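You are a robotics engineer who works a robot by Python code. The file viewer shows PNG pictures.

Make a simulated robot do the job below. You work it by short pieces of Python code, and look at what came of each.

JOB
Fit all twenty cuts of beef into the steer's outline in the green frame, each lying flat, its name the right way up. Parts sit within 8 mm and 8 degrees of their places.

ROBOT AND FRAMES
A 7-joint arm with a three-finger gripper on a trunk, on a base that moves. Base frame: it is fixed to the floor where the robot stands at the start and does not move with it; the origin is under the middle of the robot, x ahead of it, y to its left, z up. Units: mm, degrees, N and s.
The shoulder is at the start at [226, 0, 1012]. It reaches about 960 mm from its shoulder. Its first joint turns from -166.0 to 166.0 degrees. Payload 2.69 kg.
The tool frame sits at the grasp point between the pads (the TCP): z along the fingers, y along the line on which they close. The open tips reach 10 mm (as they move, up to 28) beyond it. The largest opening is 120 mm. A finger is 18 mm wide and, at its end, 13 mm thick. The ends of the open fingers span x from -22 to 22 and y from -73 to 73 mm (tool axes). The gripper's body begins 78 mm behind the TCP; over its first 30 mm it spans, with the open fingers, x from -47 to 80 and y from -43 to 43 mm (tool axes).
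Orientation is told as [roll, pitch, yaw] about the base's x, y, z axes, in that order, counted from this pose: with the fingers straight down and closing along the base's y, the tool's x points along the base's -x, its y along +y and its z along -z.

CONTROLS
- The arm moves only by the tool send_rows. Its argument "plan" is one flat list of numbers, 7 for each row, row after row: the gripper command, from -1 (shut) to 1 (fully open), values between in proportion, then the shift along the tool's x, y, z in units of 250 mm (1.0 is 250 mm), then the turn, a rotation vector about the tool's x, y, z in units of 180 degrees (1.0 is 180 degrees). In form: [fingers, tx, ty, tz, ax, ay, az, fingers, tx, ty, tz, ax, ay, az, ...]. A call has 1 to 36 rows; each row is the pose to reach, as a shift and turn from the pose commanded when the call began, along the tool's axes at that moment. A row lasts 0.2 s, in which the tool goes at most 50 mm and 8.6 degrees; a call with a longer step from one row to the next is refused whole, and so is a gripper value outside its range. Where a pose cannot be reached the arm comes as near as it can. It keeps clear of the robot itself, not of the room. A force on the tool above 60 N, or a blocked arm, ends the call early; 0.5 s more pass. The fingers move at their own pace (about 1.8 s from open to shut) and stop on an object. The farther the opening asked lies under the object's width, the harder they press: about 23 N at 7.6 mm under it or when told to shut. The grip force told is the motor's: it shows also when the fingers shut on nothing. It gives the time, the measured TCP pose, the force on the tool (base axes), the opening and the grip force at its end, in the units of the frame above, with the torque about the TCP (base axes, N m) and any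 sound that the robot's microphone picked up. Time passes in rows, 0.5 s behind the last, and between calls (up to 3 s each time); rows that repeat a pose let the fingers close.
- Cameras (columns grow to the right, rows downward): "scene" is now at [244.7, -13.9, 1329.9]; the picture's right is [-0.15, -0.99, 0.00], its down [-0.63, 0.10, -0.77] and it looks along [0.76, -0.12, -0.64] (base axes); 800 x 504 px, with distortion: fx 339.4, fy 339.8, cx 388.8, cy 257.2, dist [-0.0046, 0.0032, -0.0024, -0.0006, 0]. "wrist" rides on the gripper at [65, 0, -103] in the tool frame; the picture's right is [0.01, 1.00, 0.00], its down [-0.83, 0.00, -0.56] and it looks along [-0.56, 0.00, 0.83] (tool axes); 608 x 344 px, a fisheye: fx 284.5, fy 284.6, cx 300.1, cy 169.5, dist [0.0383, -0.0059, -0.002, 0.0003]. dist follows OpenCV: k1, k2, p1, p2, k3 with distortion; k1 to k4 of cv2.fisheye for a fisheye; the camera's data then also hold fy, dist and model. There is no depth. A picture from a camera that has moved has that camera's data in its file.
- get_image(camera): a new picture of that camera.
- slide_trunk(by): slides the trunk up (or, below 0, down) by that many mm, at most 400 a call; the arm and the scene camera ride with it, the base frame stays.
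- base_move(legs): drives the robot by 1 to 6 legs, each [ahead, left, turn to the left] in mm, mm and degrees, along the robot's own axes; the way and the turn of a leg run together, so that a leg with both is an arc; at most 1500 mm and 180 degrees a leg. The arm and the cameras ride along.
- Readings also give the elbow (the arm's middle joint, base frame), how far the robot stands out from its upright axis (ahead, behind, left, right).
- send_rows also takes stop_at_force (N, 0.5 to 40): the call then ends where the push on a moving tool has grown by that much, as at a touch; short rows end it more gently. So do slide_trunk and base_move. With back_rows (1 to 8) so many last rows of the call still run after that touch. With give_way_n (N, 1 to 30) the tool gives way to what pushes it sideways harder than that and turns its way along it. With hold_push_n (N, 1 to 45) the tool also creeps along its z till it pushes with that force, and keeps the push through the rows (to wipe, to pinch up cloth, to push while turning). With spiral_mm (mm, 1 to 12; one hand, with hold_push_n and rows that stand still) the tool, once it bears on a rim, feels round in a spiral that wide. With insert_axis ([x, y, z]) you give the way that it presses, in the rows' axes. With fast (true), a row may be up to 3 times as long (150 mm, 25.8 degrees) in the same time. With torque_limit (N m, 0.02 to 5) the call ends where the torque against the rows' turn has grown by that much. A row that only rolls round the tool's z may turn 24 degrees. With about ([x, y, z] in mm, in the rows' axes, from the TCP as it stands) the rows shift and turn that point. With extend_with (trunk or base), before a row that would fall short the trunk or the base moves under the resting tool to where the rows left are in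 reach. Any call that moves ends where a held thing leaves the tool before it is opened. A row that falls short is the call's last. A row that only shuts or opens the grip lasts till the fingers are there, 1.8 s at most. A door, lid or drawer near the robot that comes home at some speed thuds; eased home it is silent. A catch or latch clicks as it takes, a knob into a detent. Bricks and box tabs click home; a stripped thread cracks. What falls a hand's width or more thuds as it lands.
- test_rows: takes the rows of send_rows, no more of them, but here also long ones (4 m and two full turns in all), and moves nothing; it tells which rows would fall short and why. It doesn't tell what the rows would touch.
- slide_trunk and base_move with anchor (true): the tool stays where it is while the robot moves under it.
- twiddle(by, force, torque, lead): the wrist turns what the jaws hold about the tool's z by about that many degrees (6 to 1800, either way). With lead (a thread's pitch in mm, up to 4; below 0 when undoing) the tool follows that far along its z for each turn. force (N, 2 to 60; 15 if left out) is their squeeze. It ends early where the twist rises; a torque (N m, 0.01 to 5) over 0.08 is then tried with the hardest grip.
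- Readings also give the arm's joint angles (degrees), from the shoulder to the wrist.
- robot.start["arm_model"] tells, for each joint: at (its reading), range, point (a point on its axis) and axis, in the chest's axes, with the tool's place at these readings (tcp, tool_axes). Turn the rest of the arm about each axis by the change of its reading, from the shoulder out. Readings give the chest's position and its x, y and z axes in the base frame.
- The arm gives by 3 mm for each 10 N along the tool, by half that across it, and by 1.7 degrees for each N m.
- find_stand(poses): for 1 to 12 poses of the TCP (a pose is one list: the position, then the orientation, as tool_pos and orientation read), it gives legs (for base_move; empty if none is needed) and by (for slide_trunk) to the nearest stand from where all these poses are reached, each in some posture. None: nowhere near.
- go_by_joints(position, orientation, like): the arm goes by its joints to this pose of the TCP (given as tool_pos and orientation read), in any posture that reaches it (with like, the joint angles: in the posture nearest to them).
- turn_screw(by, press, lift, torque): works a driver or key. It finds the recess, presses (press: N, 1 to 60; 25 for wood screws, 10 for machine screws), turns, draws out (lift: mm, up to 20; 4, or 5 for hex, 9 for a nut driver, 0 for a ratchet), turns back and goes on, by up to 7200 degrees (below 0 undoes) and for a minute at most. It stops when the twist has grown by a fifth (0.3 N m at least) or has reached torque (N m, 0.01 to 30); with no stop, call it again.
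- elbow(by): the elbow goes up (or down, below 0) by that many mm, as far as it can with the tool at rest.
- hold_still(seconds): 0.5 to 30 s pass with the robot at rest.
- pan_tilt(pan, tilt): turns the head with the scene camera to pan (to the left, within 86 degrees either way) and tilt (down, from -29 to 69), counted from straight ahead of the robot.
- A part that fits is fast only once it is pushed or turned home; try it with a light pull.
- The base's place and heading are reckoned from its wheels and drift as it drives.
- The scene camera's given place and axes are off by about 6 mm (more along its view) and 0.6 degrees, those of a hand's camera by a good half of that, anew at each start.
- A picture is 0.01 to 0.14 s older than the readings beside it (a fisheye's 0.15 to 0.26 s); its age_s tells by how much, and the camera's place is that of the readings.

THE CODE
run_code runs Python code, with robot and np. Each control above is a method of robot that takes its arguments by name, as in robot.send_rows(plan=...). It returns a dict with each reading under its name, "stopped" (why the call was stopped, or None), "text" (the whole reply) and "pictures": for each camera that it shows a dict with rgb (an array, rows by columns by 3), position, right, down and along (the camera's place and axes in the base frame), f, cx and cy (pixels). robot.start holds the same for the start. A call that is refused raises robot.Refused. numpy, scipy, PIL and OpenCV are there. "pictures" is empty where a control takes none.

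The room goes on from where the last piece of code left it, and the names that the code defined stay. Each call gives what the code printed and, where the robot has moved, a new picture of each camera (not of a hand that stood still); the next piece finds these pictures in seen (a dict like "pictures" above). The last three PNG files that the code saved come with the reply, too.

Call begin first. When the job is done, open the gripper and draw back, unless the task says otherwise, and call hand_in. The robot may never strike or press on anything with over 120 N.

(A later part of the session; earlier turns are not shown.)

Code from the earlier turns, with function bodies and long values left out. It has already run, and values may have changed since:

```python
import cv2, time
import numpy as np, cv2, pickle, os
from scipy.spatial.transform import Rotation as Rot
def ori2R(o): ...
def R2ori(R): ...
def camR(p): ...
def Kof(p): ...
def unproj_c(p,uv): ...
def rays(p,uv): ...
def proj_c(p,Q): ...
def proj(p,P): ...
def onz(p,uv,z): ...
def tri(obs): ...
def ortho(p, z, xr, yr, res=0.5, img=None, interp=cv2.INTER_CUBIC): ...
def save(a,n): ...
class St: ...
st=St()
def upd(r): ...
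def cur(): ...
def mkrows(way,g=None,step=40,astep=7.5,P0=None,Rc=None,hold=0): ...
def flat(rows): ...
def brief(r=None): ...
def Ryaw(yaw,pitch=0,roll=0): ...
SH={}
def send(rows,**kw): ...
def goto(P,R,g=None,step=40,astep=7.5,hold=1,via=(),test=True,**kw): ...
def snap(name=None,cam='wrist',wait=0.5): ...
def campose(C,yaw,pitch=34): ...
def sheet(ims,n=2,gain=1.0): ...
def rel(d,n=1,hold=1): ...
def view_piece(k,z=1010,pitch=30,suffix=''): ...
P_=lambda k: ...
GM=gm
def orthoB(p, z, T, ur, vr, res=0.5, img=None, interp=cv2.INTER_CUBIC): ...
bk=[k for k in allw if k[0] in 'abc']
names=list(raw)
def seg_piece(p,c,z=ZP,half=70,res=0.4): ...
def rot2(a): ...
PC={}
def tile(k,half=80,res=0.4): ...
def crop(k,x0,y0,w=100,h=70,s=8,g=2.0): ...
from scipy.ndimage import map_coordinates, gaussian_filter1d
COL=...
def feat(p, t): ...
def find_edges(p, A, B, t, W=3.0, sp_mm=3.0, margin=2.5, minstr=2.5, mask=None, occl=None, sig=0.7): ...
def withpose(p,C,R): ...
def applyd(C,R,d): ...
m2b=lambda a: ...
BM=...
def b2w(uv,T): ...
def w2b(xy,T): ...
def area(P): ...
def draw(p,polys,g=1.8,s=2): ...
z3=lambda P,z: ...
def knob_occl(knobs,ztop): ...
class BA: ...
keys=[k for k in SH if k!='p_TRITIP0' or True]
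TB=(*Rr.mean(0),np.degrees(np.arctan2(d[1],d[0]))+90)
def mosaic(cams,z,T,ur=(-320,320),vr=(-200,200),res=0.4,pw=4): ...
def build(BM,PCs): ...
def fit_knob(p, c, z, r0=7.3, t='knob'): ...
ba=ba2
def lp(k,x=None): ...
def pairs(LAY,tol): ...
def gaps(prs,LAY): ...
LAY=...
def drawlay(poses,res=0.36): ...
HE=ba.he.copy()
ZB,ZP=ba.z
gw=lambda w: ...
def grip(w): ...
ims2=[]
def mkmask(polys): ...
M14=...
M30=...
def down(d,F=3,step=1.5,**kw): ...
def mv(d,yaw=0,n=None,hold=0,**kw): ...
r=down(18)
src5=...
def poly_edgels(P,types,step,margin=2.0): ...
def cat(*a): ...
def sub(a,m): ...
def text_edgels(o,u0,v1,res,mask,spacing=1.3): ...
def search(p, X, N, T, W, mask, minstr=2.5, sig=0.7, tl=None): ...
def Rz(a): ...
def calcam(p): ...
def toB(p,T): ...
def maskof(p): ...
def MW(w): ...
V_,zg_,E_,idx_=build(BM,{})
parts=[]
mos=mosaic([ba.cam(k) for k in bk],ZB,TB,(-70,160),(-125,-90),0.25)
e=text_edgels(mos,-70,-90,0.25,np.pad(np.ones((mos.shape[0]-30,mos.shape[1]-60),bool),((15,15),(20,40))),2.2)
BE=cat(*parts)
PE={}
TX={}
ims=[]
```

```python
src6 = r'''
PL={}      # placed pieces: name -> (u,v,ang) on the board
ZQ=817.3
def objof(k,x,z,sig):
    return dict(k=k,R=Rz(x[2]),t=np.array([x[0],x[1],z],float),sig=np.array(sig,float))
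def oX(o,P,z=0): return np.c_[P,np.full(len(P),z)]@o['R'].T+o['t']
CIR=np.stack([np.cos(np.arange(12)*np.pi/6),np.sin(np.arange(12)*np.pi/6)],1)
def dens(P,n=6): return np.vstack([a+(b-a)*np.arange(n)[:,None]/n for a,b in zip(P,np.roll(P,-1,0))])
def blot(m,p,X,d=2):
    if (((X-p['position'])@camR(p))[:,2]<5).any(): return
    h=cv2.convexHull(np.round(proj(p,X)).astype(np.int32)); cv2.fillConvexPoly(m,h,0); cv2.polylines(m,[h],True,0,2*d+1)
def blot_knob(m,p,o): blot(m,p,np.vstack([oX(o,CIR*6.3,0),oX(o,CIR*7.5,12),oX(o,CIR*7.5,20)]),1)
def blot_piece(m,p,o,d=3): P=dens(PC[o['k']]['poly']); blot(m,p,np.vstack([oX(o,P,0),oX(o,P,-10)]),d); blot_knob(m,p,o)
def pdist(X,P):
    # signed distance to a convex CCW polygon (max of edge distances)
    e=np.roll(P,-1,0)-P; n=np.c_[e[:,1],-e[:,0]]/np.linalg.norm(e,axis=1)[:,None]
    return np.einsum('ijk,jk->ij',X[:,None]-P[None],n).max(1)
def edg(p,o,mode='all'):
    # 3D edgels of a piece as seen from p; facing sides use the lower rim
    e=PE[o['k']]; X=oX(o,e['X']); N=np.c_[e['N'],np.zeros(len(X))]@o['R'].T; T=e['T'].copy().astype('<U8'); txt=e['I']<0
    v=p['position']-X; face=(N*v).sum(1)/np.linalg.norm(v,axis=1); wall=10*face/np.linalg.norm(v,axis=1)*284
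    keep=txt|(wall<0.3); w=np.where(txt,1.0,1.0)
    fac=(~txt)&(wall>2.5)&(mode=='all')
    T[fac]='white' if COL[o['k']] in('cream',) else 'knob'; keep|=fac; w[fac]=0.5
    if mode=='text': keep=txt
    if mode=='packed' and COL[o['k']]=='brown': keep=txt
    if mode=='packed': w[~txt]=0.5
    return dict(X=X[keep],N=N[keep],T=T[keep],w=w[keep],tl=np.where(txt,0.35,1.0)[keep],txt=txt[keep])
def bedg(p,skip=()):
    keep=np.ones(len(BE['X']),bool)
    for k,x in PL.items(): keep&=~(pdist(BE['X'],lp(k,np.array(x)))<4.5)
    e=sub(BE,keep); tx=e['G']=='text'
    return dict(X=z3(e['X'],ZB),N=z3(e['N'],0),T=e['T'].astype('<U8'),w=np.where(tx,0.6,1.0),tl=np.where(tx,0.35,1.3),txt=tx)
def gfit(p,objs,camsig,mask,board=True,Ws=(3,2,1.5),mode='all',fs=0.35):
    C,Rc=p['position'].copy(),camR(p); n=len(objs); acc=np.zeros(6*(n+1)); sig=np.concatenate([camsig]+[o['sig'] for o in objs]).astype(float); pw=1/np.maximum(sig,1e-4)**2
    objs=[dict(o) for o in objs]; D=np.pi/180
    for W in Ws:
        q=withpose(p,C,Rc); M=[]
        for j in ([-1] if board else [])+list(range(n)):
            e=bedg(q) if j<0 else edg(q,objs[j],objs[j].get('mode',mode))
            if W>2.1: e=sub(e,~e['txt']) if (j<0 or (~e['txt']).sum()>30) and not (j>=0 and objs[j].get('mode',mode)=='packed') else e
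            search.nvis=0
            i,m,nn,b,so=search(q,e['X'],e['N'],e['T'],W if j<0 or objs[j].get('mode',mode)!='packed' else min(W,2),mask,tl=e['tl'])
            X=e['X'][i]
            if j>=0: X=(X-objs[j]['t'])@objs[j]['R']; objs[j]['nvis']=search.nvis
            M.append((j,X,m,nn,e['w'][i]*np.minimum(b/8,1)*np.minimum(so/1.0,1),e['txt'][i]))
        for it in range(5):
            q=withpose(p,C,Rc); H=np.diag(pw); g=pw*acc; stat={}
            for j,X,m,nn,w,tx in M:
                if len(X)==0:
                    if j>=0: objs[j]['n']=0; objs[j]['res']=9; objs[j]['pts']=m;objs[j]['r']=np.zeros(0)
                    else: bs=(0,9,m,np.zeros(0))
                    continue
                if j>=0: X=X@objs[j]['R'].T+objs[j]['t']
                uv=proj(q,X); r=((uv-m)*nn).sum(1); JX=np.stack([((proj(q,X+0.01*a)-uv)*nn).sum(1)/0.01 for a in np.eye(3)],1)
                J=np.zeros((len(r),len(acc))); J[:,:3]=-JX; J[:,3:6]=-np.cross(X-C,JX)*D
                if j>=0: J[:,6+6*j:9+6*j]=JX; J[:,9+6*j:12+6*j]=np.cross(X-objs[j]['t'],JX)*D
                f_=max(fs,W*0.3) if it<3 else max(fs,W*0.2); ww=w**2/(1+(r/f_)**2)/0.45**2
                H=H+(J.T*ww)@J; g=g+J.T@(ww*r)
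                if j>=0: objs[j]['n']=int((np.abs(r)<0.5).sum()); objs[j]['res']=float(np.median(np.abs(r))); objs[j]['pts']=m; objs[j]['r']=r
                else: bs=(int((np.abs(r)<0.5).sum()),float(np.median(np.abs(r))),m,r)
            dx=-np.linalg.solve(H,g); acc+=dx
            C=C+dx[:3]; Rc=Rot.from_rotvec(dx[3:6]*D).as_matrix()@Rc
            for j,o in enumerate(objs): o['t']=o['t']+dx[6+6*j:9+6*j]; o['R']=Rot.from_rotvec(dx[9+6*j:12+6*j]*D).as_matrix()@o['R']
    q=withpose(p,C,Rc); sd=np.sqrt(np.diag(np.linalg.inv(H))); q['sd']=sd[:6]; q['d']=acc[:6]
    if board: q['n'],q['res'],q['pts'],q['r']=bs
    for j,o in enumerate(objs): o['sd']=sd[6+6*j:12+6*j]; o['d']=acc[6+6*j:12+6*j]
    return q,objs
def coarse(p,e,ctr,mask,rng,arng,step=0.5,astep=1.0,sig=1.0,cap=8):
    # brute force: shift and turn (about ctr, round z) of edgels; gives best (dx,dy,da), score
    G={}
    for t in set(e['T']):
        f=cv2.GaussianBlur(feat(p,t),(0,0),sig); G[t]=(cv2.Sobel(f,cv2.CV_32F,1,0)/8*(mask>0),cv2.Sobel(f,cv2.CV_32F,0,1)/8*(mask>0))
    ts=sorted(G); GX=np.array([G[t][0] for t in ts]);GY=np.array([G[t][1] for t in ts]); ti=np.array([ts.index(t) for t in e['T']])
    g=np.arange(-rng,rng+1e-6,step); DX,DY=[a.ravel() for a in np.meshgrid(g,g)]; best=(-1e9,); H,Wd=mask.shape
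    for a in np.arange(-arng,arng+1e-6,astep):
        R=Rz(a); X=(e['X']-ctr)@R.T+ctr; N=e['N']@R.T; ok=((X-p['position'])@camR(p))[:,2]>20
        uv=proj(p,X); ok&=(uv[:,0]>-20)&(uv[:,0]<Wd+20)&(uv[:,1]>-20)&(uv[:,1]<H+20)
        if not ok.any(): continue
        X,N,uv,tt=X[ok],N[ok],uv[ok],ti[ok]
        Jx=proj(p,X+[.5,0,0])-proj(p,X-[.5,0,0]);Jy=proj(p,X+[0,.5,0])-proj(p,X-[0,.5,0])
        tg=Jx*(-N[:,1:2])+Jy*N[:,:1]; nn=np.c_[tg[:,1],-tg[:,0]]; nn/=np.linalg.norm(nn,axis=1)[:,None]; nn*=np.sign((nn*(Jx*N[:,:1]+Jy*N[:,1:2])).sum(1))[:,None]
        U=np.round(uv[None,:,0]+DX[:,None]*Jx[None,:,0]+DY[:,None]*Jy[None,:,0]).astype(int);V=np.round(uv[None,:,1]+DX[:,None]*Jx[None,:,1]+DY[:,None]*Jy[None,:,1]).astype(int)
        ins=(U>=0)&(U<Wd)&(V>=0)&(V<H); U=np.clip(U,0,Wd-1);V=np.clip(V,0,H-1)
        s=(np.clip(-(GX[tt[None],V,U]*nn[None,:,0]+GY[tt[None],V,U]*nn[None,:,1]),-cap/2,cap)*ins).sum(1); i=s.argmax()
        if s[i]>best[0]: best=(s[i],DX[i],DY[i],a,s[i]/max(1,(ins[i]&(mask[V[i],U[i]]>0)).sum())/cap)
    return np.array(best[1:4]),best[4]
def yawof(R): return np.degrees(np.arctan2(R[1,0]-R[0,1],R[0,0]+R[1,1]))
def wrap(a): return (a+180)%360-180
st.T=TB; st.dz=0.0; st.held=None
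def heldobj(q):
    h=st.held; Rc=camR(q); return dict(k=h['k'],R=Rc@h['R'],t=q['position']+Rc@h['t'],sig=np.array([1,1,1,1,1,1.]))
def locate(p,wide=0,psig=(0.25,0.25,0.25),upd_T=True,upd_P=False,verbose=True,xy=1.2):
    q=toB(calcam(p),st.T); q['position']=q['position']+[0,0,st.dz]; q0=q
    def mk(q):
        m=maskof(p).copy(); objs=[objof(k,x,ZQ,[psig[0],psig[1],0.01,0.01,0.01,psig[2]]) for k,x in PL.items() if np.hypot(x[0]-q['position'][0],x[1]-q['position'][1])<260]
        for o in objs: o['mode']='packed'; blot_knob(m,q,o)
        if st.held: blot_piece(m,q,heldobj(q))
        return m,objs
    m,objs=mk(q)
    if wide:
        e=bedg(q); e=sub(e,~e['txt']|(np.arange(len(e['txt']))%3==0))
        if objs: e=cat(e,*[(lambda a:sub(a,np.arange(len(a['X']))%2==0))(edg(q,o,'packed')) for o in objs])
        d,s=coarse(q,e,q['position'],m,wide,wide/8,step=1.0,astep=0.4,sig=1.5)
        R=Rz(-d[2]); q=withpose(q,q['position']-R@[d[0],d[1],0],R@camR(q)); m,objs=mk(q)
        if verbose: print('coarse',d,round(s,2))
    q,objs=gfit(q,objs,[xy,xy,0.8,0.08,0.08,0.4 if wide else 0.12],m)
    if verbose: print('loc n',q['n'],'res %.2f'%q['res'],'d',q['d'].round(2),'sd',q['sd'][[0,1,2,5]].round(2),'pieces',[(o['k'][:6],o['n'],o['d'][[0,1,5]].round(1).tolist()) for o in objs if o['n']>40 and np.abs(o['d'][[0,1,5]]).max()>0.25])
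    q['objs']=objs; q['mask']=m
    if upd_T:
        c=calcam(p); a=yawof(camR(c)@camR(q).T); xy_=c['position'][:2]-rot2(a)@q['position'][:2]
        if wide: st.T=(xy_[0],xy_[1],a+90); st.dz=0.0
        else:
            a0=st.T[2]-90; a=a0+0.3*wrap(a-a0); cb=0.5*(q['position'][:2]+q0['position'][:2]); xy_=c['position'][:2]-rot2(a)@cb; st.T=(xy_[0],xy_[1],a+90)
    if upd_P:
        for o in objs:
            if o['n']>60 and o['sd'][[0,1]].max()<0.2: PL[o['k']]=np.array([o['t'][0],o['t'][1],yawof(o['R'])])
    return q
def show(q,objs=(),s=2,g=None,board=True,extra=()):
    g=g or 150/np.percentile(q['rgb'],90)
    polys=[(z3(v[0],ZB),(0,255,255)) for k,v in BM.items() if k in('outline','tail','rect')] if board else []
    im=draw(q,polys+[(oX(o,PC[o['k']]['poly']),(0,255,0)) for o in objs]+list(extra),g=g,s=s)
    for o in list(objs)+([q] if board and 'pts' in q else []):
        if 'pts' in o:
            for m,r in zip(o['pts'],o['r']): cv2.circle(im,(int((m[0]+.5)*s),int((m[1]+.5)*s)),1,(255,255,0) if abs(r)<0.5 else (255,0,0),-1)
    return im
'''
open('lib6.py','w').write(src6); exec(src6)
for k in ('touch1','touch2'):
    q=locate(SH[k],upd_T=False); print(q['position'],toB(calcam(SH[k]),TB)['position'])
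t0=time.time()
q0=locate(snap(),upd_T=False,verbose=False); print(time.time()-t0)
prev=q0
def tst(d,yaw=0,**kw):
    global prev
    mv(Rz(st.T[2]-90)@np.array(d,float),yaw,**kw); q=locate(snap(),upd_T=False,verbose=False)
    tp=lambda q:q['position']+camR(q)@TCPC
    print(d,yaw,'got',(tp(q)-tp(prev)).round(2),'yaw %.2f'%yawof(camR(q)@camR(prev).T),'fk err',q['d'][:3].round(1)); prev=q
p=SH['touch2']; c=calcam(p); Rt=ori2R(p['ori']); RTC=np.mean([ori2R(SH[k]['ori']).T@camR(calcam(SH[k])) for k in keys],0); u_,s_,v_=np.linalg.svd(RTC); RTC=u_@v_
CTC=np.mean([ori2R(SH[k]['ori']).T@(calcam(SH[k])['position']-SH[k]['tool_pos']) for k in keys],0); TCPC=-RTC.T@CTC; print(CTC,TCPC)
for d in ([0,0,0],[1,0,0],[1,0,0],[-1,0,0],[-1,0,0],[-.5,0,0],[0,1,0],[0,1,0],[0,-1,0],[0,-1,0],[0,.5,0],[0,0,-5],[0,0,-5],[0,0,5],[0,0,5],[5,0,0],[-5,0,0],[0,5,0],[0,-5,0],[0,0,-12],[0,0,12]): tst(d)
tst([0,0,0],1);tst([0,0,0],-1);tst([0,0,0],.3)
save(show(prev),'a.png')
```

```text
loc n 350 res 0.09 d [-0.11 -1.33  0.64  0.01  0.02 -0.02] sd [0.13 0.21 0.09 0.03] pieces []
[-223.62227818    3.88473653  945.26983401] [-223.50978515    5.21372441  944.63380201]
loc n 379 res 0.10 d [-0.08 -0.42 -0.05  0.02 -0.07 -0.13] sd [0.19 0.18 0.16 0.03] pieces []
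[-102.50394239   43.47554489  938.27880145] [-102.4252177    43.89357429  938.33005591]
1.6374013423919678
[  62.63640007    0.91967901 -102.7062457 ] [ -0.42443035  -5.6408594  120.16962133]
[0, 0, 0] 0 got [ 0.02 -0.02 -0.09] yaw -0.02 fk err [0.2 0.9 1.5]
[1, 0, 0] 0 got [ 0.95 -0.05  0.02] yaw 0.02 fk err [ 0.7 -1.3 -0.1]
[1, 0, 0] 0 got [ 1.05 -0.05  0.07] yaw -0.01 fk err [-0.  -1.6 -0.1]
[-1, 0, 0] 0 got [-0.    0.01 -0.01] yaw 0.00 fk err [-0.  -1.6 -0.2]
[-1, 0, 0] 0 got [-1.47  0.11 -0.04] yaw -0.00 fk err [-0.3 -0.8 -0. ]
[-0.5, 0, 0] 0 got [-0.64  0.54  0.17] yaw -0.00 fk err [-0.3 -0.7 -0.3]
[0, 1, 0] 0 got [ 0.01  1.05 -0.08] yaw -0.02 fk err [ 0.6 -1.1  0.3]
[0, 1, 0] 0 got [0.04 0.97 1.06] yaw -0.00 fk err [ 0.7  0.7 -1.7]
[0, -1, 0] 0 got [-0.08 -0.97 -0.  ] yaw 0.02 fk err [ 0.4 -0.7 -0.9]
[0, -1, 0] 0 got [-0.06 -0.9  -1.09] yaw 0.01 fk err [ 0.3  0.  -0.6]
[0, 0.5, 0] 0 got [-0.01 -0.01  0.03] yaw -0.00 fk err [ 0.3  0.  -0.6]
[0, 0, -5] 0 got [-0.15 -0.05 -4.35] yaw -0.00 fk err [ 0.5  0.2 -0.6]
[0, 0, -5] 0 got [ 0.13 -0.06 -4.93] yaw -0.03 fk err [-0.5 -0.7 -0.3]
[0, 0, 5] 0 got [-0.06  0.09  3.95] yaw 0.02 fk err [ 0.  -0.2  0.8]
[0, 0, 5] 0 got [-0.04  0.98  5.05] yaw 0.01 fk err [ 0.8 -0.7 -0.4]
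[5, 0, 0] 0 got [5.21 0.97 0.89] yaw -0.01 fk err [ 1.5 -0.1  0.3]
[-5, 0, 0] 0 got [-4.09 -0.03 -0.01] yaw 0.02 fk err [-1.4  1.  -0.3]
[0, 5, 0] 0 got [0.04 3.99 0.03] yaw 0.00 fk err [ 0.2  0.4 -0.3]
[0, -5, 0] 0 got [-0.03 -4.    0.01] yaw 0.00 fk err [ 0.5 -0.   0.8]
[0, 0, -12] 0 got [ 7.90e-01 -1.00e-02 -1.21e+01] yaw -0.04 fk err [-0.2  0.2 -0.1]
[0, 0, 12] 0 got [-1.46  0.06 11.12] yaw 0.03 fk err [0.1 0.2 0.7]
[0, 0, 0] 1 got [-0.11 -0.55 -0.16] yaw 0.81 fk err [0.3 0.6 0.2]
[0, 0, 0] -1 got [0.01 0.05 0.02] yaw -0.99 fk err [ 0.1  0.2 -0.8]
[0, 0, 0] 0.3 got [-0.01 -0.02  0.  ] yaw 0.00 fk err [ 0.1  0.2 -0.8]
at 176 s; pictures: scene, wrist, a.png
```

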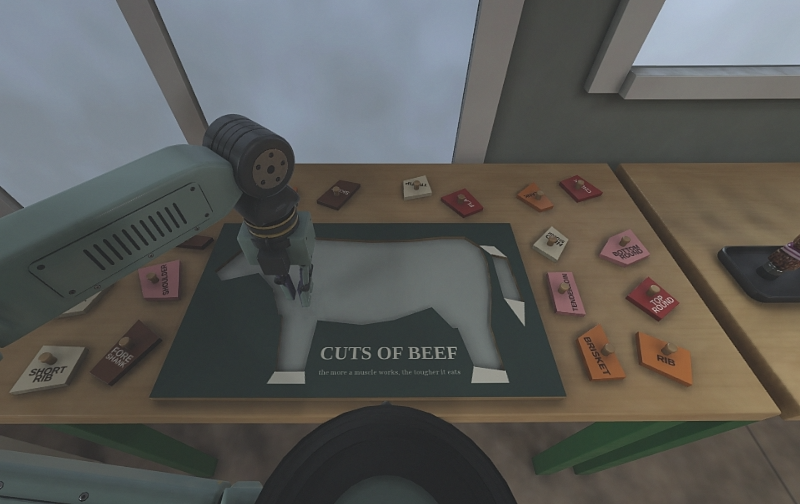

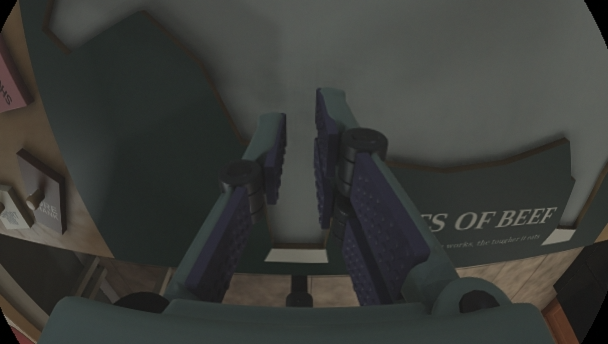

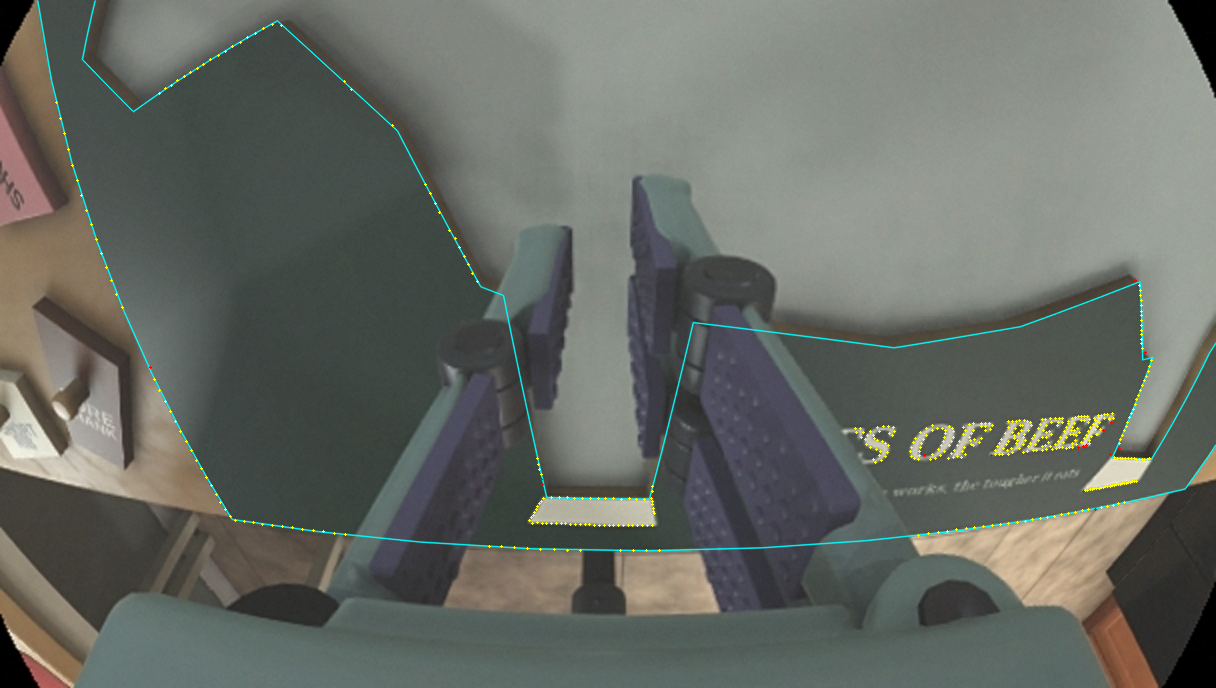

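```python
src7 = r'''
TIP=27.3; ZT=905
def shoulder():
    r=st.last; A=np.array(r['chest axes']); return np.array(r['chest position'])+A[0]*100, np.degrees(np.arctan2(A[0][1],A[0][0]))
def cq7(P):
    S,h=shoulder(); d=np.array(P[:2])-S[:2]
    return wrap(np.degrees(np.arctan2(d[1],d[0]))-h)+h+177-np.degrees(np.arccos(min(np.linalg.norm(d)/723,1)))
def yaw_now():
    P,R=cur(); y=st.last['orientation'][2]; e=cq7(P)-st.last['joint angles'][6]; return e+wrap(y-e)
def yaw_for(P,yaw):
    c=cq7(P); return c+wrap(yaw-c)
def travel(P,yaw,z=ZT,g=None,pitch=0,rmin=300):
    # up to z, across (kept off the shoulder), turning the way the wrist allows, then to P
    P0,R=cur(); y0=yaw_now(); y1=yaw_for(P,yaw); P=np.array(P,float); S,h=shoulder()
    if P0[2]<z-6: goto([P0[0],P0[1],z],R,hold=0,step=30); P0,R=cur()
    zz=max(z,P[2]); n=max(1,int(np.ceil(max(np.linalg.norm(P[:2]-P0[:2])/38,abs(y1-y0)/8)))); via=[]
    rm=min(rmin,np.linalg.norm(P[:2]-S[:2]),np.linalg.norm(P0[:2]-S[:2]))
    p0=st.last['orientation'][1]
    for i in range(1,n+1):
        xy=P0[:2]+(P[:2]-P0[:2])*i/n; d=xy-S[:2]; L=np.linalg.norm(d)
        if L<rm: xy=S[:2]+d/L*rm
        via.append((np.array([*xy,max(z,P0[2]+(zz-P0[2])*i/n)]),Ryaw(y0+(y1-y0)*i/n,p0+(pitch-p0)*i/n)))
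    while len(via)>30:
        goto(*via[29],via=via[:29],hold=0,step=49,astep=8.5,g=g); via=via[30:]
    goto(P,Ryaw(y1,pitch),via=via,hold=2,step=49,astep=8.5,g=g)
    e=st.last['elbow']
    if e[2]<985: print('elbow low',e)
def tcp(q): return q['position']+camR(q)@TCPC
def toolR(q): return camR(q)@RTC.T
def guess_w(k):
    x=PW[k]; return np.r_[b2w(x[:2],st.T),x[2]+st.T[2]-90]
def see_piece(p,k,x,rng=8,arng=4):
    q=calcam(p); o=objof(k,x,ZP,[5,5,0.9,0.08,0.08,3]); m=maskof(p).copy()
    sc=1
    if rng:
        d,sc=coarse(q,edg(q,o),o['t'],m,rng,arng,step=0.7,astep=1.0); o=objof(k,np.array(x)+d,ZP,[5,5,0.9,0.08,0.08,3])
    blot_knob(m,q,o)
    q,(o,)=gfit(q,[o],[0]*6,m,board=False,Ws=(2,1.5,1.5)); o['score']=sc
    return q,o
def rel_move(dw,dR=None,**kw):
    # world shift of the TCP and world turn
    P,R=cur(); v=R.T@np.array(dw,float); rv=np.zeros(3) if dR is None else R.T@Rot.from_matrix(dR).as_rotvec()/np.pi
    step=kw.pop('step',20); n=max(1,int(np.ceil(max(np.linalg.norm(v)/step,np.linalg.norm(rv)*180/6))))
    return upd(robot.send_rows(plan=flat([[st.g,*(v*(i+1)/n/250),*(rv*(i+1)/n)] for i in range(n)]),**kw))
def hover(k,psi):
    # psi: tool yaw at placing, counted from the board's v axis
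    x=guess_w(k); st.psi=psi; yaw=x[2]+90+psi
    if abs(st.last['width']-30)>1: grip(30)
    travel([x[0],x[1],885],yaw); q,o=see_piece(snap(),k,x,10,5)
    st.q,st.o=q,o; print(k,'hover n',o['n'],'/',o['nvis'],'res %.2f score %.2f'%(o['res'],o['score']),'moved',(np.r_[o['t'][:2],yawof(o['R'])]-x).round(1),'q7',st.last['joint angles'][6],'elb',st.last['elbow'])
    if o['n']<0.55*o['nvis'] or o['n']<50 or o['res']>0.25: raise RuntimeError('piece not found well')
def above(q,o,h,lim=None):
    # bring the TCP h over the piece's top, on the knob's axis, upright
    d=o['t']+[0,0,h]-tcp(q); dR=Ryaw(yawof(o['R'])+90+st.psi)@toolR(q).T
    return d,dR
def grasp(k,gap=3.5):
    q,o=st.q,st.o
    d,dR=above(q,o,TIP+26); rel_move(d,dR)
    q,o=see_piece(snap(),k,np.r_[o['t'][:2],yawof(o['R'])],3,1)
    for i in range(3):
        d,dR=above(q,o,TIP+gap); 
        if i==0 and np.linalg.norm(d[:2])>4: raise RuntimeError('off %s'%d)
        if i>0 and np.linalg.norm(d[:2])<0.9 and abs(d[2])<1.2: break
        r=rel_move(d,dR,step=5,stop_at_force=4)
        if r['stopped']: raise RuntimeError(r['stopped'])
        q,o=see_piece(snap(),k,np.r_[o['t'][:2],yawof(o['R'])],2.1,1)
    print('pre-close off',(toolR(q).T@above(q,o,TIP+gap)[0]).round(1),o['n'])
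    st.q,st.o=q,o; st.ow=np.r_[o['t'][:2],yawof(o['R'])]
def fit_held(q,sig=(1,1,1,1,1,1),rng=0,Ws=(2,1.5,1.5),mode='all',update=True):
    o=heldobj(q); o['sig']=np.array(sig,float); m=maskof(q).copy()
    if rng:
        d,sc=coarse(q,edg(q,o),o['t'],m,rng,rng*1.5,step=0.5,astep=0.75); o['t']=o['t']+[d[0],d[1],0]; o['R']=Rz(d[2])@o['R']
    blot_knob(m,q,o)
    _,(o,)=gfit(q,[o],[0]*6,m,board=False,Ws=Ws,mode=mode)
    Rc=camR(q)
    if update: st.held=dict(k=o['k'],R=Rc.T@o['R'],t=Rc.T@(o['t']-q['position']))
    return o
def heldinfo(q,o):
    Rt=toolR(q); t=Rt.T@(o['t']-tcp(q)); n=Rt.T@o['R'][:,2]
    return 'in hand %s tilt %s n %d/%d res %.2f sd %s'%(t.round(2),np.degrees(n[:2]).round(2),o['n'],o['nvis'],o['res'],o['sd'].round(2))
def close_lift(k):
    q,o=st.q,st.o; Rc=camR(q); st.held=dict(k=k,R=Rc.T@o['R'],t=Rc.T@(o['t']-q['position']))
    grip(17); r=grip(0); p=snap(); print('w',st.last['width'],'gf',st.last['gripper_force'],'F',st.last['ft_force'])
    if st.last['width']<8: raise RuntimeError('missed')
    q=calcam(p); o=fit_held(q,(2,2,.3,.3,.3,3),rng=3); print(heldinfo(q,o))
    r=rel_move([0,0,35],step=9); 
    if r['stopped']: raise RuntimeError(r['stopped'])
    q=calcam(snap()); o=fit_held(q,(1,1,.7,1.5,1.5,2),rng=1.5); print(heldinfo(q,o)); st.q,st.o=q,o
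    if o['n']<0.5*o['nvis'] or o['res']>0.3: raise RuntimeError('held piece not seen well')
'''
open('lib7.py','w').write(src7); exec(src7)
PW={k:np.r_[w2b(PC[k]['pos'],TB),PC[k]['ang']-(TB[2]-90)] for k in names}
print(yaw_now(),cq7(cur()[0]),st.last['joint angles'])
hover('HINDSHANK',0)
save(show(st.q,[st.o],board=False),'a.png')
```

```text
176.6 136.62391061630535 [-92.6, 103.4, 78.6, 131.2, 72.5, 89.6, -40.3]
HINDSHANK hover n 212 / 213 res 0.12 score 0.99 moved [ 0.3 -0.7  0. ] q7 -27.9 elb [868.4, -199.3, 1101.6]
at 182 s; pictures: scene, wrist, a.png
```

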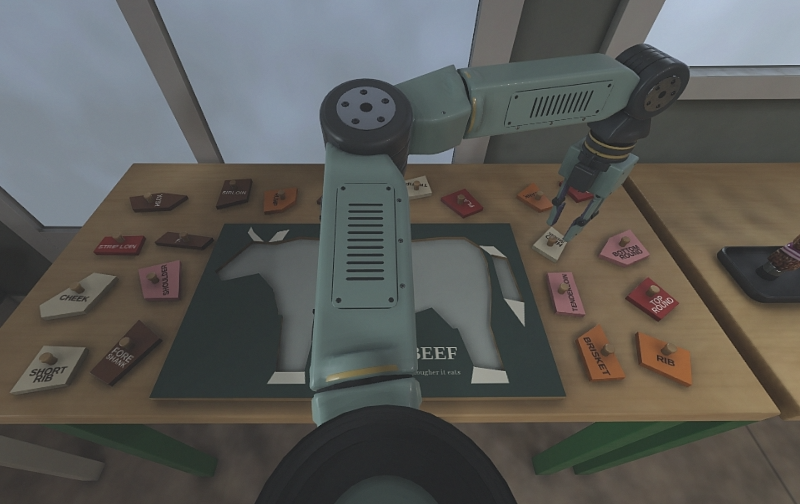

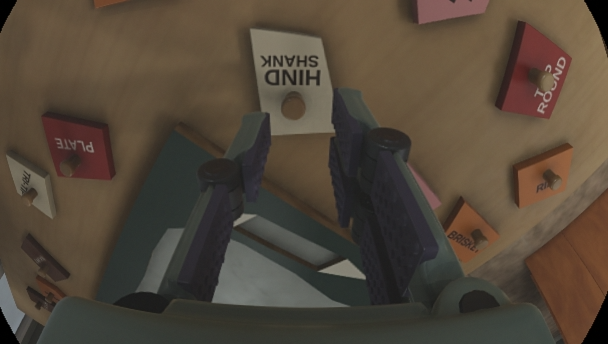

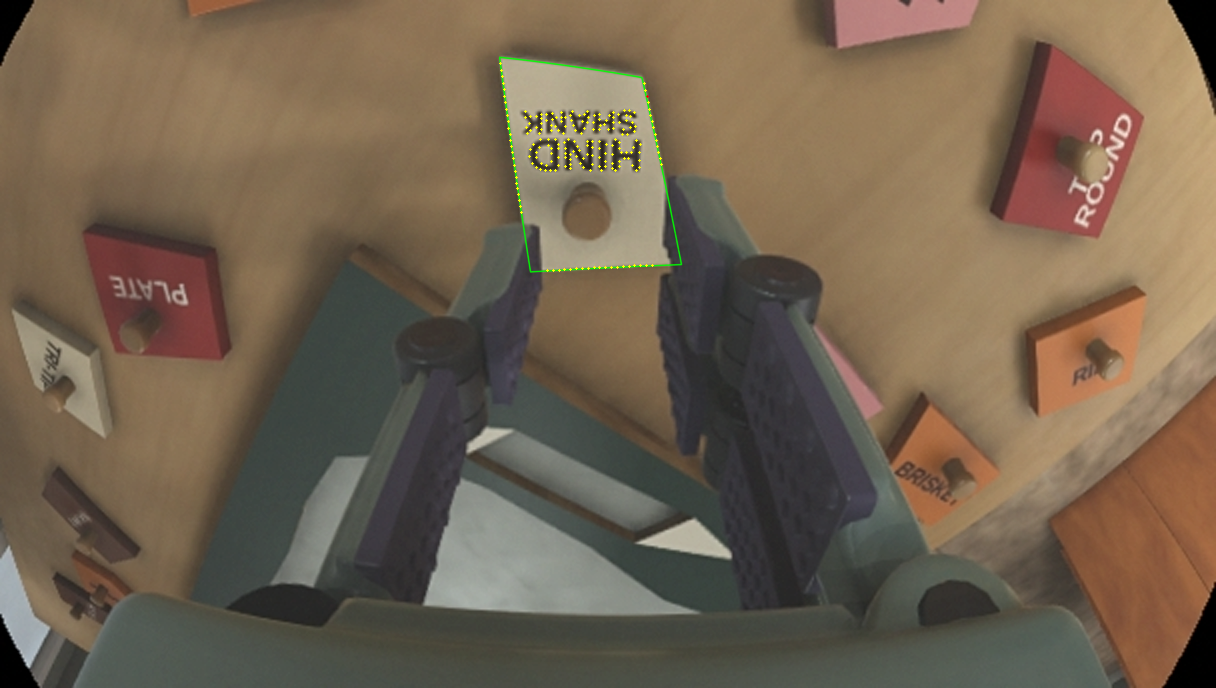

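```python
grasp('HINDSHANK'); brief()
save(show(st.q,[st.o],board=False,s=3)[:700,400:1400],'a.png')
```

```text
pre-close off [-0.3 -0.7  0. ] 196
t 187.6 pos [954.1, -550.1, 840.9] ori [0.1, -0.1, 125.7] F [0.1, 0.3, 0.1] w 29.8 gf 0.0 q [-10.2, 102.8, 92.2, 89.4, 77.1, 87.9, -28.3] elb [873.5, -198.0, 1080.4] stop None
at 188 s; pictures: scene, wrist, a.png
```

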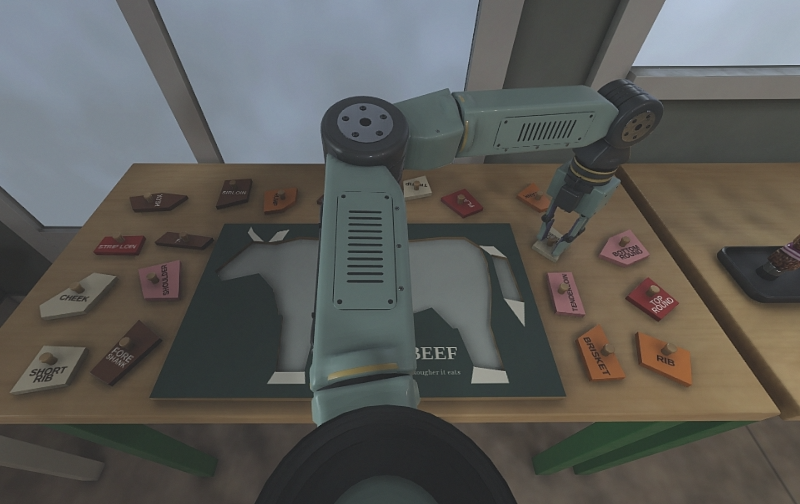

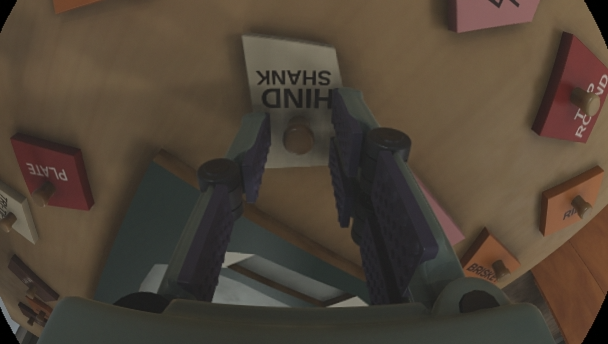

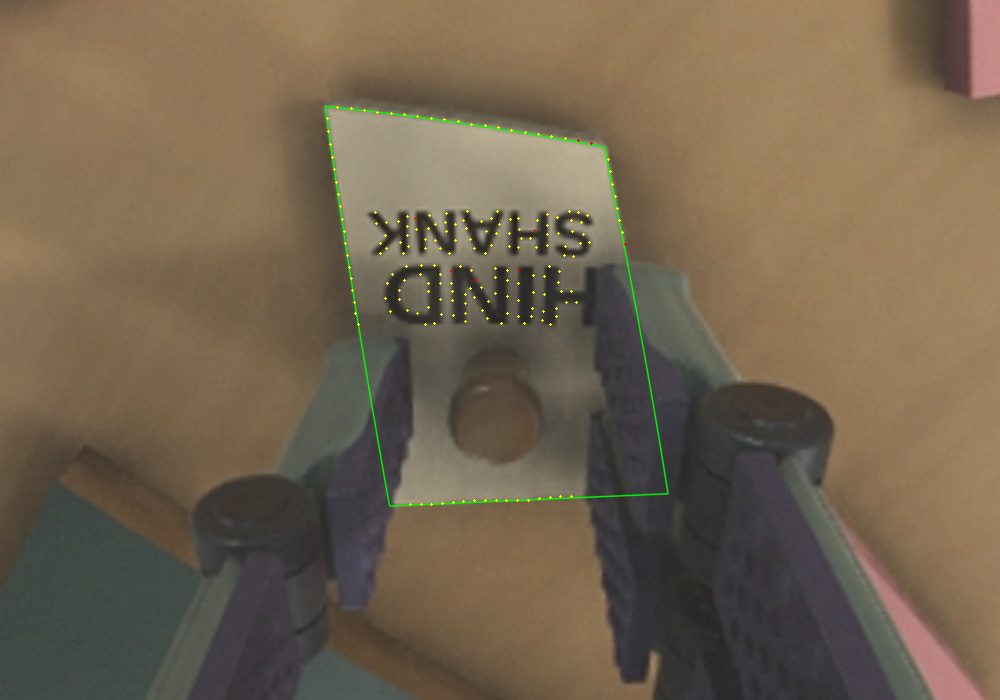

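```python
close_lift('HINDSHANK'); brief()
save(show(st.q,[st.o],board=False,s=3)[:700,400:1400],'a.png')
```

```text
w 13.3 gf 22.8 F [-0.4, 0.6, -0.2]
in hand [-0.4   0.66 30.53] tilt [-0.09  0.13] n 158/162 res 0.17 sd [0.06 0.07 0.2  0.28 0.28 0.15]
in hand [-0.37  0.69 30.24] tilt [ 0.01 -0.4 ] n 146/161 res 0.18 sd [0.07 0.1  0.42 0.72 0.88 0.21]
t 191.1 pos [954.8, -549.0, 875.8] ori [0.1, -0.1, 125.7] F [-0.3, 0.2, -0.8] w 13.3 gf 22.9 q [-10.2, 105.3, 89.8, 87.9, 74.7, 90.6, -27.4] elb [870.5, -194.1, 1098.2] stop None
at 191 s; pictures: scene, wrist, a.png
```

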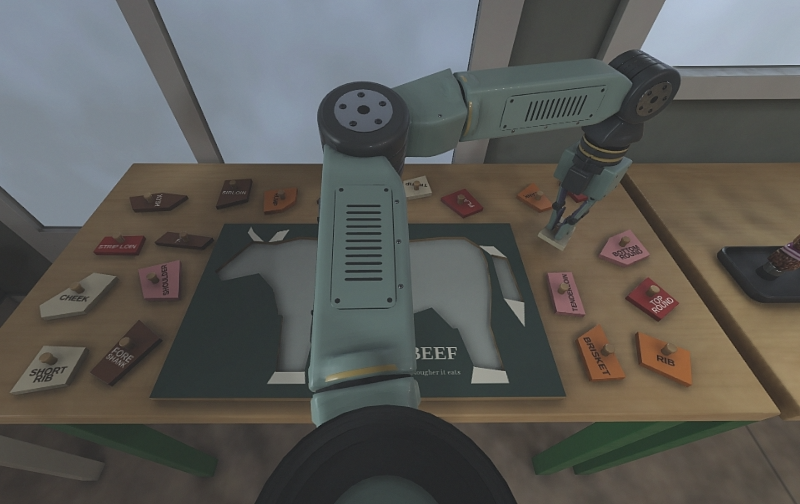

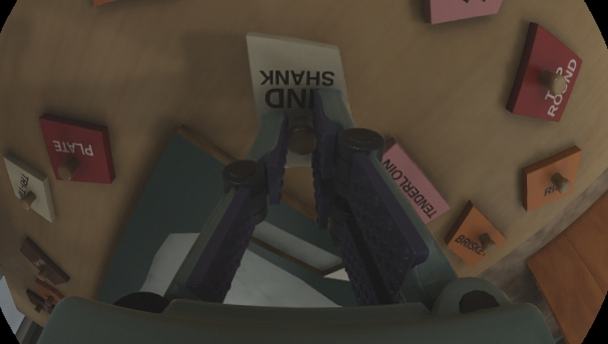

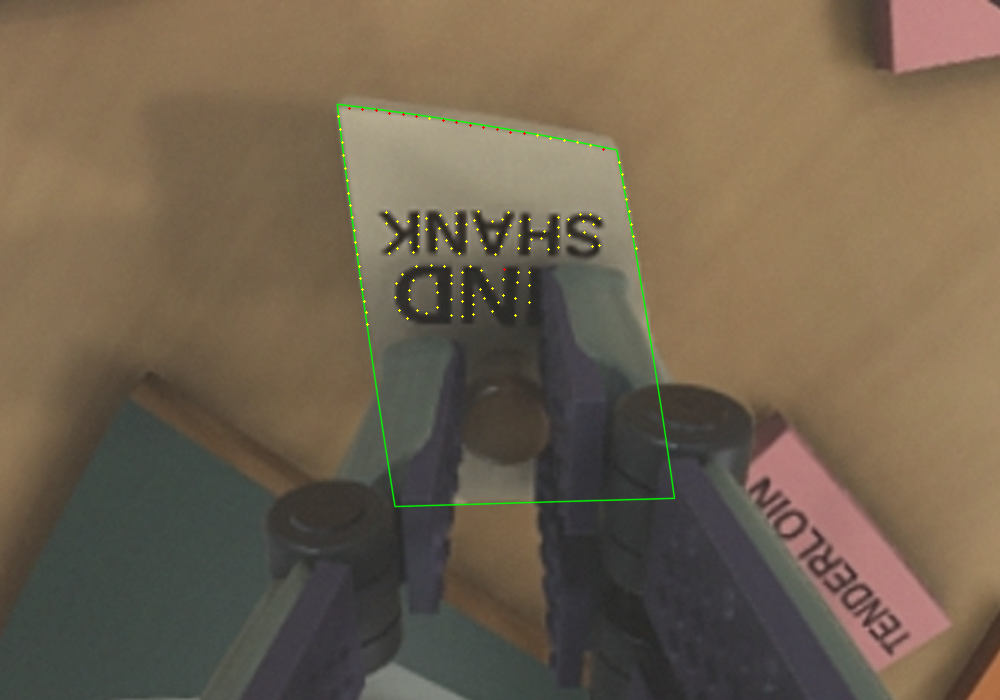

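```python
M14=mkmask([[(256,114),(287,109),(289,150),(283,205),(268,216),(262,226),(232,280),(225,305),(158,305),(172,278),(221,185),(217,168),(238,156)],[(313,160),(313,108),(316,86),(345,86),(360,125),(380,129),(388,148),(385,160),(432,232),(464,285),(440,305),(336,305),(330,232),(316,228)]])
src8 = r'''
def sdist_poly(X,P):
    # signed distance, positive inside P (any simple polygon)
    A=P;B=np.roll(P,-1,0); e=B-A; r=X[:,None]-A[None]; s=np.clip((r*e).sum(2)/(e*e).sum(1),0,1)
    d=np.linalg.norm(r-s[...,None]*e,axis=2).min(1)
    c=((A[None,:,1]>X[:,None,1])!=(B[None,:,1]>X[:,None,1]))&(X[:,None,0]<A[None,:,0]+(X[:,None,1]-A[None,:,1])*e[None,:,0]/np.where(np.abs(e[:,1])<1e-9,1e-9,e[:,1])[None])
    return np.where(c.sum(1)%2==1,d,-d)
def clear(k,x,detail=False):
    P=lp(k,np.array(x)); X=dens(P,8); Wl=WALL['tail' if k=='OXTAIL' else 'outline']
    c={'wall':min(sdist_poly(X,Wl).min(),(-sdist_poly(Wl,P)).min())}
    for m,y in PL.items():
        if m!=k and np.hypot(*(np.array(y[:2])-x[:2]))<150:
            Q=lp(m,np.array(y)); c[m]=min((-sdist_poly(X,Q)).min(),(-sdist_poly(dens(Q,8),P)).min())
    return {a:round(float(b),2) for a,b in c.items() if b<6} if detail else min(c.values())
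def best_pose(k,x0,cap,lam,rng):
    from scipy.optimize import minimize
    f=lambda d:-min(clear(k,x0+d),cap)+lam*np.sqrt(d[0]**2+d[1]**2+(2*d[2])**2+1e-4)
    st_=min([np.array([r*np.cos(a),r*np.sin(a),0]) for r in (0,1,2.5,rng/2,rng) for a in np.arange(12)*np.pi/6],key=f)
    s=minimize(f,st_,method='Nelder-Mead',options=dict(xatol=0.02,fatol=0.005,initial_simplex=st_+np.vstack([np.zeros(3),np.diag([.6,.6,.3])])))
    return x0+s.x
def look(sig=(.3,.3,.08,.1,.1,.5),wide=0,verbose=False,update=True):
    p=snap(wait=0.5); q=locate(p,wide=wide,verbose=verbose)
    if q['n']<40 or q['sd'][:2].max()>0.45: print('WEAK locate',q['n'],q['sd'].round(2))
    o=fit_held(q,sig,Ws=(1.5,1.5),update=False)
    if o['n']<0.6*o['nvis'] or o['res']>0.24 or np.abs(o['d'][[0,1]]).max()>0.6:
        o=fit_held(q,(1.5,1.5,.7,2,2,3),rng=2.5); print('refit',heldinfo(q,o))
    elif update:
        Rc=camR(q); st.held=dict(k=o['k'],R=Rc.T@o['R'],t=Rc.T@(o['t']-q['position']))
    st.q,st.o=q,o; st.x=np.r_[o['t'][:2],yawof(o['R'])]; st.zb=o['t'][2]-10
    return q,o
def steer(x,zb,gain=1.0,level=True,**kw):
    # move so that the held piece comes to board pose x with its underside at zb
    q,o=st.q,st.o; dR=Rz(x[2])@o['R'].T
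    if not level: dR=Rz(yawof(dR))
    T=tcp(q); new=np.array([x[0],x[1],zb+10])+dR@(T-o['t']); M=Rz(st.T[2]-90)
    return rel_move(M@(new-T),M@dR@M.T,**kw)
def rep(tag,x):
    k=st.held['k']; n=st.o['R'][:,2]
    print('%s err %s zb %.1f tilt %s clear %s loc n%d sd%.2f held %d/%d r%.2f F%s'%(tag,(st.x-x).round(2),st.zb,np.degrees(n[:2]).round(1),clear(k,st.x,True),st.q['n'],st.q['sd'][:2].max(),st.o['n'],st.o['nvis'],st.o['res'],st.last['ft_force']))
def rimz(k): return ZQ if any(np.hypot(*(np.array(y[:2])-LAY[k][:2]))<130 for y in PL.values()) and k!='OXTAIL' else ZB
def carry(k,wide=0):
    st.goal=best_pose(k,TGT[k],min(0.8,clear(k,TGT[k])+0.8),0.15,2) if clear(k,TGT[k])<0.5 else TGT[k].copy()
    st.ins=best_pose(k,st.goal,2.2,0.03,14); print('goal',st.goal.round(1),'ins',(st.ins-st.goal).round(1),clear(k,st.ins,True))
    xy=b2w(st.ins[:2],st.T); travel([*xy,ZT-10],st.T[2]+st.psi+st.ins[2])
    look(wide=wide,verbose=True); rep('high',st.ins)
def approach(k):
    rim=rimz(k); x=st.ins; need=min(max(0.5,0.62*clear(k,x)),1.0)
    for rnd in range(3):
        for h in ((12,6,3.5,1.5) if rnd==0 else (7,3.5,1.5)):
            r=steer(x,rim+h,step=6 if h>10 else 2,stop_at_force=3)
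            if r['stopped']: look(); rep('hit',x); raise RuntimeError(r['stopped'])
            look()
            if h in(12,1.5) or np.abs(st.x-x).max()>1: rep('h%.1f'%h,x)
        for i in range(4):
            if clear(k,st.x)>=need: return
            r=steer(x,max(st.zb-0.3,rim+0.7),stop_at_force=3); look(); rep('adj',x)
        if clear(k,st.x)>=need: return
    raise RuntimeError('no convergence')
def insert(k):
    rim=rimz(k); x=st.ins; fl=ZQ-10
    for zb in (rim-2.0,fl+4,fl+1.0):
        # first step straight down, later ones also steer
        r=steer(st.x+0.5*(x-st.x) if zb>rim-3 else x,zb,step=1.0,stop_at_force=2.5); look(); rep('in',x)
        if r['stopped'] and st.zb>fl+1.2: raise RuntimeError(r['stopped'])
def slide(k,tol=0.3):
    x=st.goal; fl=ZQ-10
    e=np.linalg.norm(st.x[:2]-x[:2])
    if e>3:
        r=steer(x+(st.x-x)*1.5/e,fl+0.9,step=1.5,stop_at_force=2.5); look(); rep('slide',x)
    for i in range(5):
        e=st.x-x
        if np.hypot(e[0],e[1])<tol and abs(e[2])<0.3: break
        r=steer(x,fl+0.6,step=1.0,stop_at_force=2.5); look(); rep('slide'+('!' if r['stopped'] else ''),x)
def release(k):
    r=rel_move([0,0,-(st.zb-(ZQ-10))-0.5],step=0.4,stop_at_force=2); look(); rep('down'+('!' if r['stopped'] else ''),st.goal)
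    if st.zb>ZQ-10+1.2: raise RuntimeError('not down')
    PL[k]=st.x.copy(); st.held=None; grip(18); grip(26)
    r=rel_move([0,0,24],step=6,stop_at_force=4)
    if r['stopped']: raise RuntimeError(r['stopped'])
    grip(30); rel_move([0,0,22]); return check(k)
def check(k):
    p=snap(); q=locate(p,verbose=False,psig=(.5,.5,.5)); o=objof(k,PL[k],ZQ,[2,2,1.5,1.5,1.5,2]); o['mode']='packed'
    d,sc=coarse(q,edg(q,o,'packed'),o['t'],q['mask'],2.5,2.25,step=0.5,astep=0.75)
    if np.abs(d).max()>0.8: print('shifted on release',d); PL[k]=PL[k]+d
    q=locate(p,psig=(.6,.6,.6),upd_P=True,upd_T=False)
    o=objof(k,PL[k],ZQ,[2,2,1.5,1.5,1.5,2]); o['mode']='packed'; _,(o,)=gfit(q,[o],[0]*6,q['mask'],board=False,Ws=(1.5,1.5))
    print(k,'placed: off nominal',(PL[k]-LAY[k]).round(2),'free fit z %.2f tilt %s sd %s n %d'%(o['t'][2],np.degrees(o['R'][:2,2]).round(1),o['sd'][2:5].round(2),o['n']),clear(k,PL[k],True))
    st.q=q; pickle.dump(PL,open('PL.pk','wb')); return q
'''
open('lib8.py','w').write(src8); exec(src8)
# walls for planning: short noisy steps made safe
WALL={'outline':BM['outline'][0].copy(),'tail':BM['tail'][0].copy()}
TGT={k:LAY[k].copy() for k in names}
print({k:round(clear(k,LAY[k]),2) for k in names})
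k='HINDSHANK'; carry(k); approach(k)
save(show(st.q,[st.o]),'a.png')
```

```text
{'NECK': np.float64(0.6), 'SIRLOIN': np.float64(0.79), 'RUMP': np.float64(0.65), 'SKIRT': np.float64(0.48), 'TRITIP': np.float64(1.14), 'PLATE': np.float64(0.61), 'FLANK': np.float64(0.46), 'CHUCK': np.float64(0.76), 'STRIP': np.float64(0.66), 'OXTAIL': np.float64(0.04), 'SHOULDER': np.float64(1.0), 'CHEEK': np.float64(0.64), 'SHORTRIB': np.float64(53.66), 'FORESHANK': np.float64(0.63), 'HINDSHANK': np.float64(0.7), 'BOTTOMROUND': np.float64(-0.75), 'TENDERLOIN': np.float64(42.74), 'TOPROUND': np.float64(0.79), 'BRISKET': np.float64(0.45), 'RIB': np.float64(0.69)}
goal [187.1 -88.9   0.3] ins [-2.9 16.9 -0.1] {'wall': 2.2}
loc n 642 res 0.10 d [ 0.17 -0.56 -0.28  0.05  0.01  0.02] sd [0.13 0.13 0.08 0.02] pieces []
high err [-0.72 -1.69 -0.66] zb 853.6 tilt [0.2 0.1] clear {'wall': 0.68} loc n642 sd0.13 held 140/168 r0.15 F[0.4, 0.4, -1.0]
h12.0 err [ 0.58  1.23 -0.18] zb 828.4 tilt [ 0.2 -0.4] clear {'wall': 1.51} loc n528 sd0.12 held 140/168 r0.15 F[0.2, -0.3, 0.1]
h1.5 err [-0.07 -0.42  0.09] zb 817.4 tilt [-0.   0.1] clear {'wall': 2.04} loc n481 sd0.12 held 141/168 r0.18 F[1.1, 0.5, 0.6]
at 202 s; pictures: scene, wrist, a.png
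```

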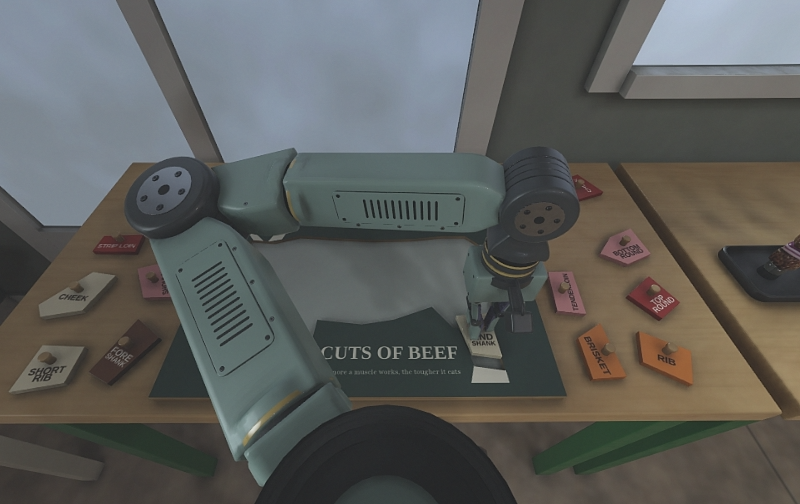

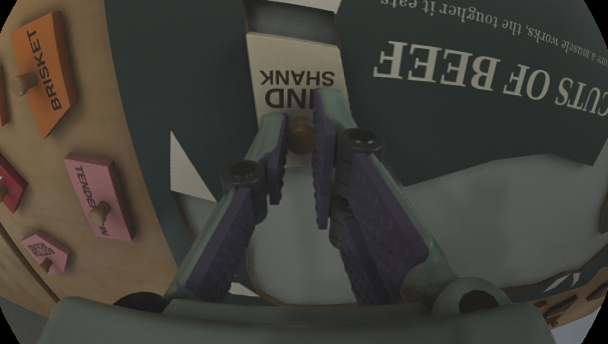

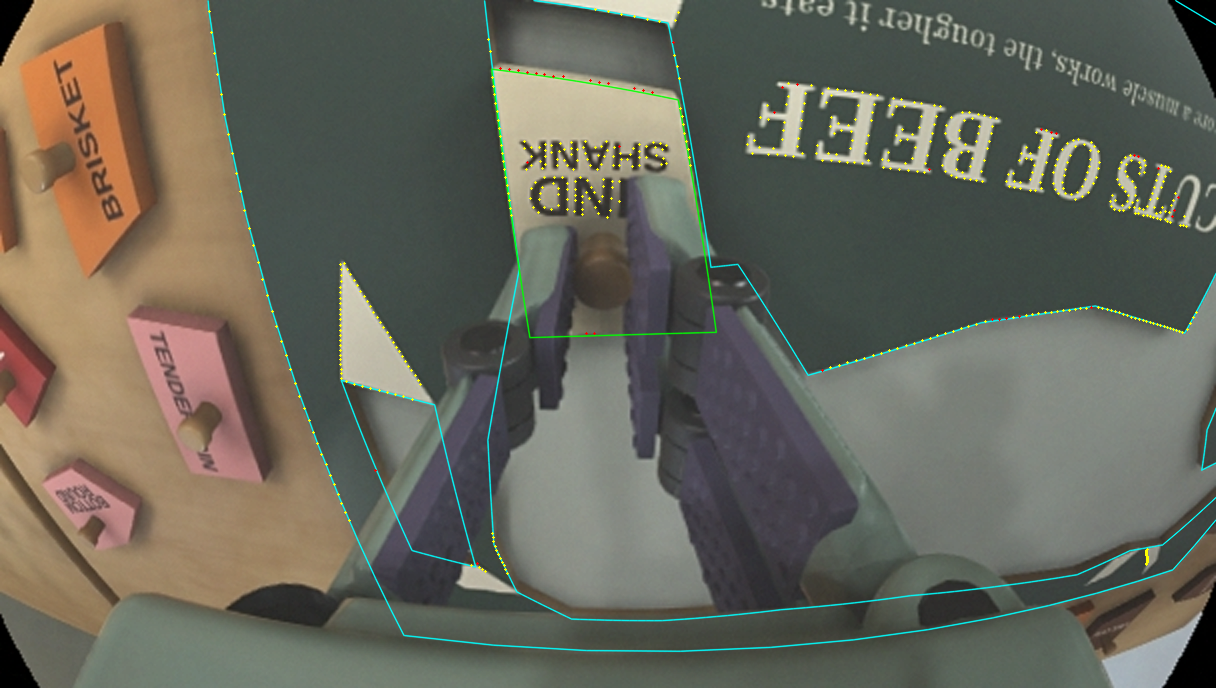

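```python
src8=src8.replace("o=fit_held(q,sig,Ws=(1.5,1.5),update=False)","o=fit_held(q,sig,Ws=(1.5,1.5),update=False,mode='occ')").replace("rng=2.5); print('refit'","rng=2.5,mode='occ'); print('refit'"); exec(src8)
insert(k); slide(k)
save(show(st.q,[st.o]),'a.png')
```

```text
in err [-0.23  1.03  0.05] zb 813.9 tilt [-0.1 -0.4] clear {'wall': 2.25} loc n457 sd0.12 held 139/147 r0.15 F[0.1, 0.2, 0.0]
in err [ 0.76 -0.17 -0.48] zb 812.1 tilt [-0.1  0.1] clear {'wall': 1.41} loc n458 sd0.12 held 140/147 r0.15 F[0.2, 0.3, 0.0]
in err [ 0.76 -0.26 -0.04] zb 809.2 tilt [-0.   0.1] clear {'wall': 1.48} loc n446 sd0.12 held 139/147 r0.15 F[-0.4, 0.3, 0.2]
Traceback (most recent call last):
  File "code35", line 2, in <module>
    insert(k); slide(k)
    ~~~~~~^^^
RuntimeError: stopped in row 4: the force on the tool changed by as much as was asked; the commanded pose now lies on the row's line, as far along as the tool got
at 208 s; pictures: scene, wrist
```

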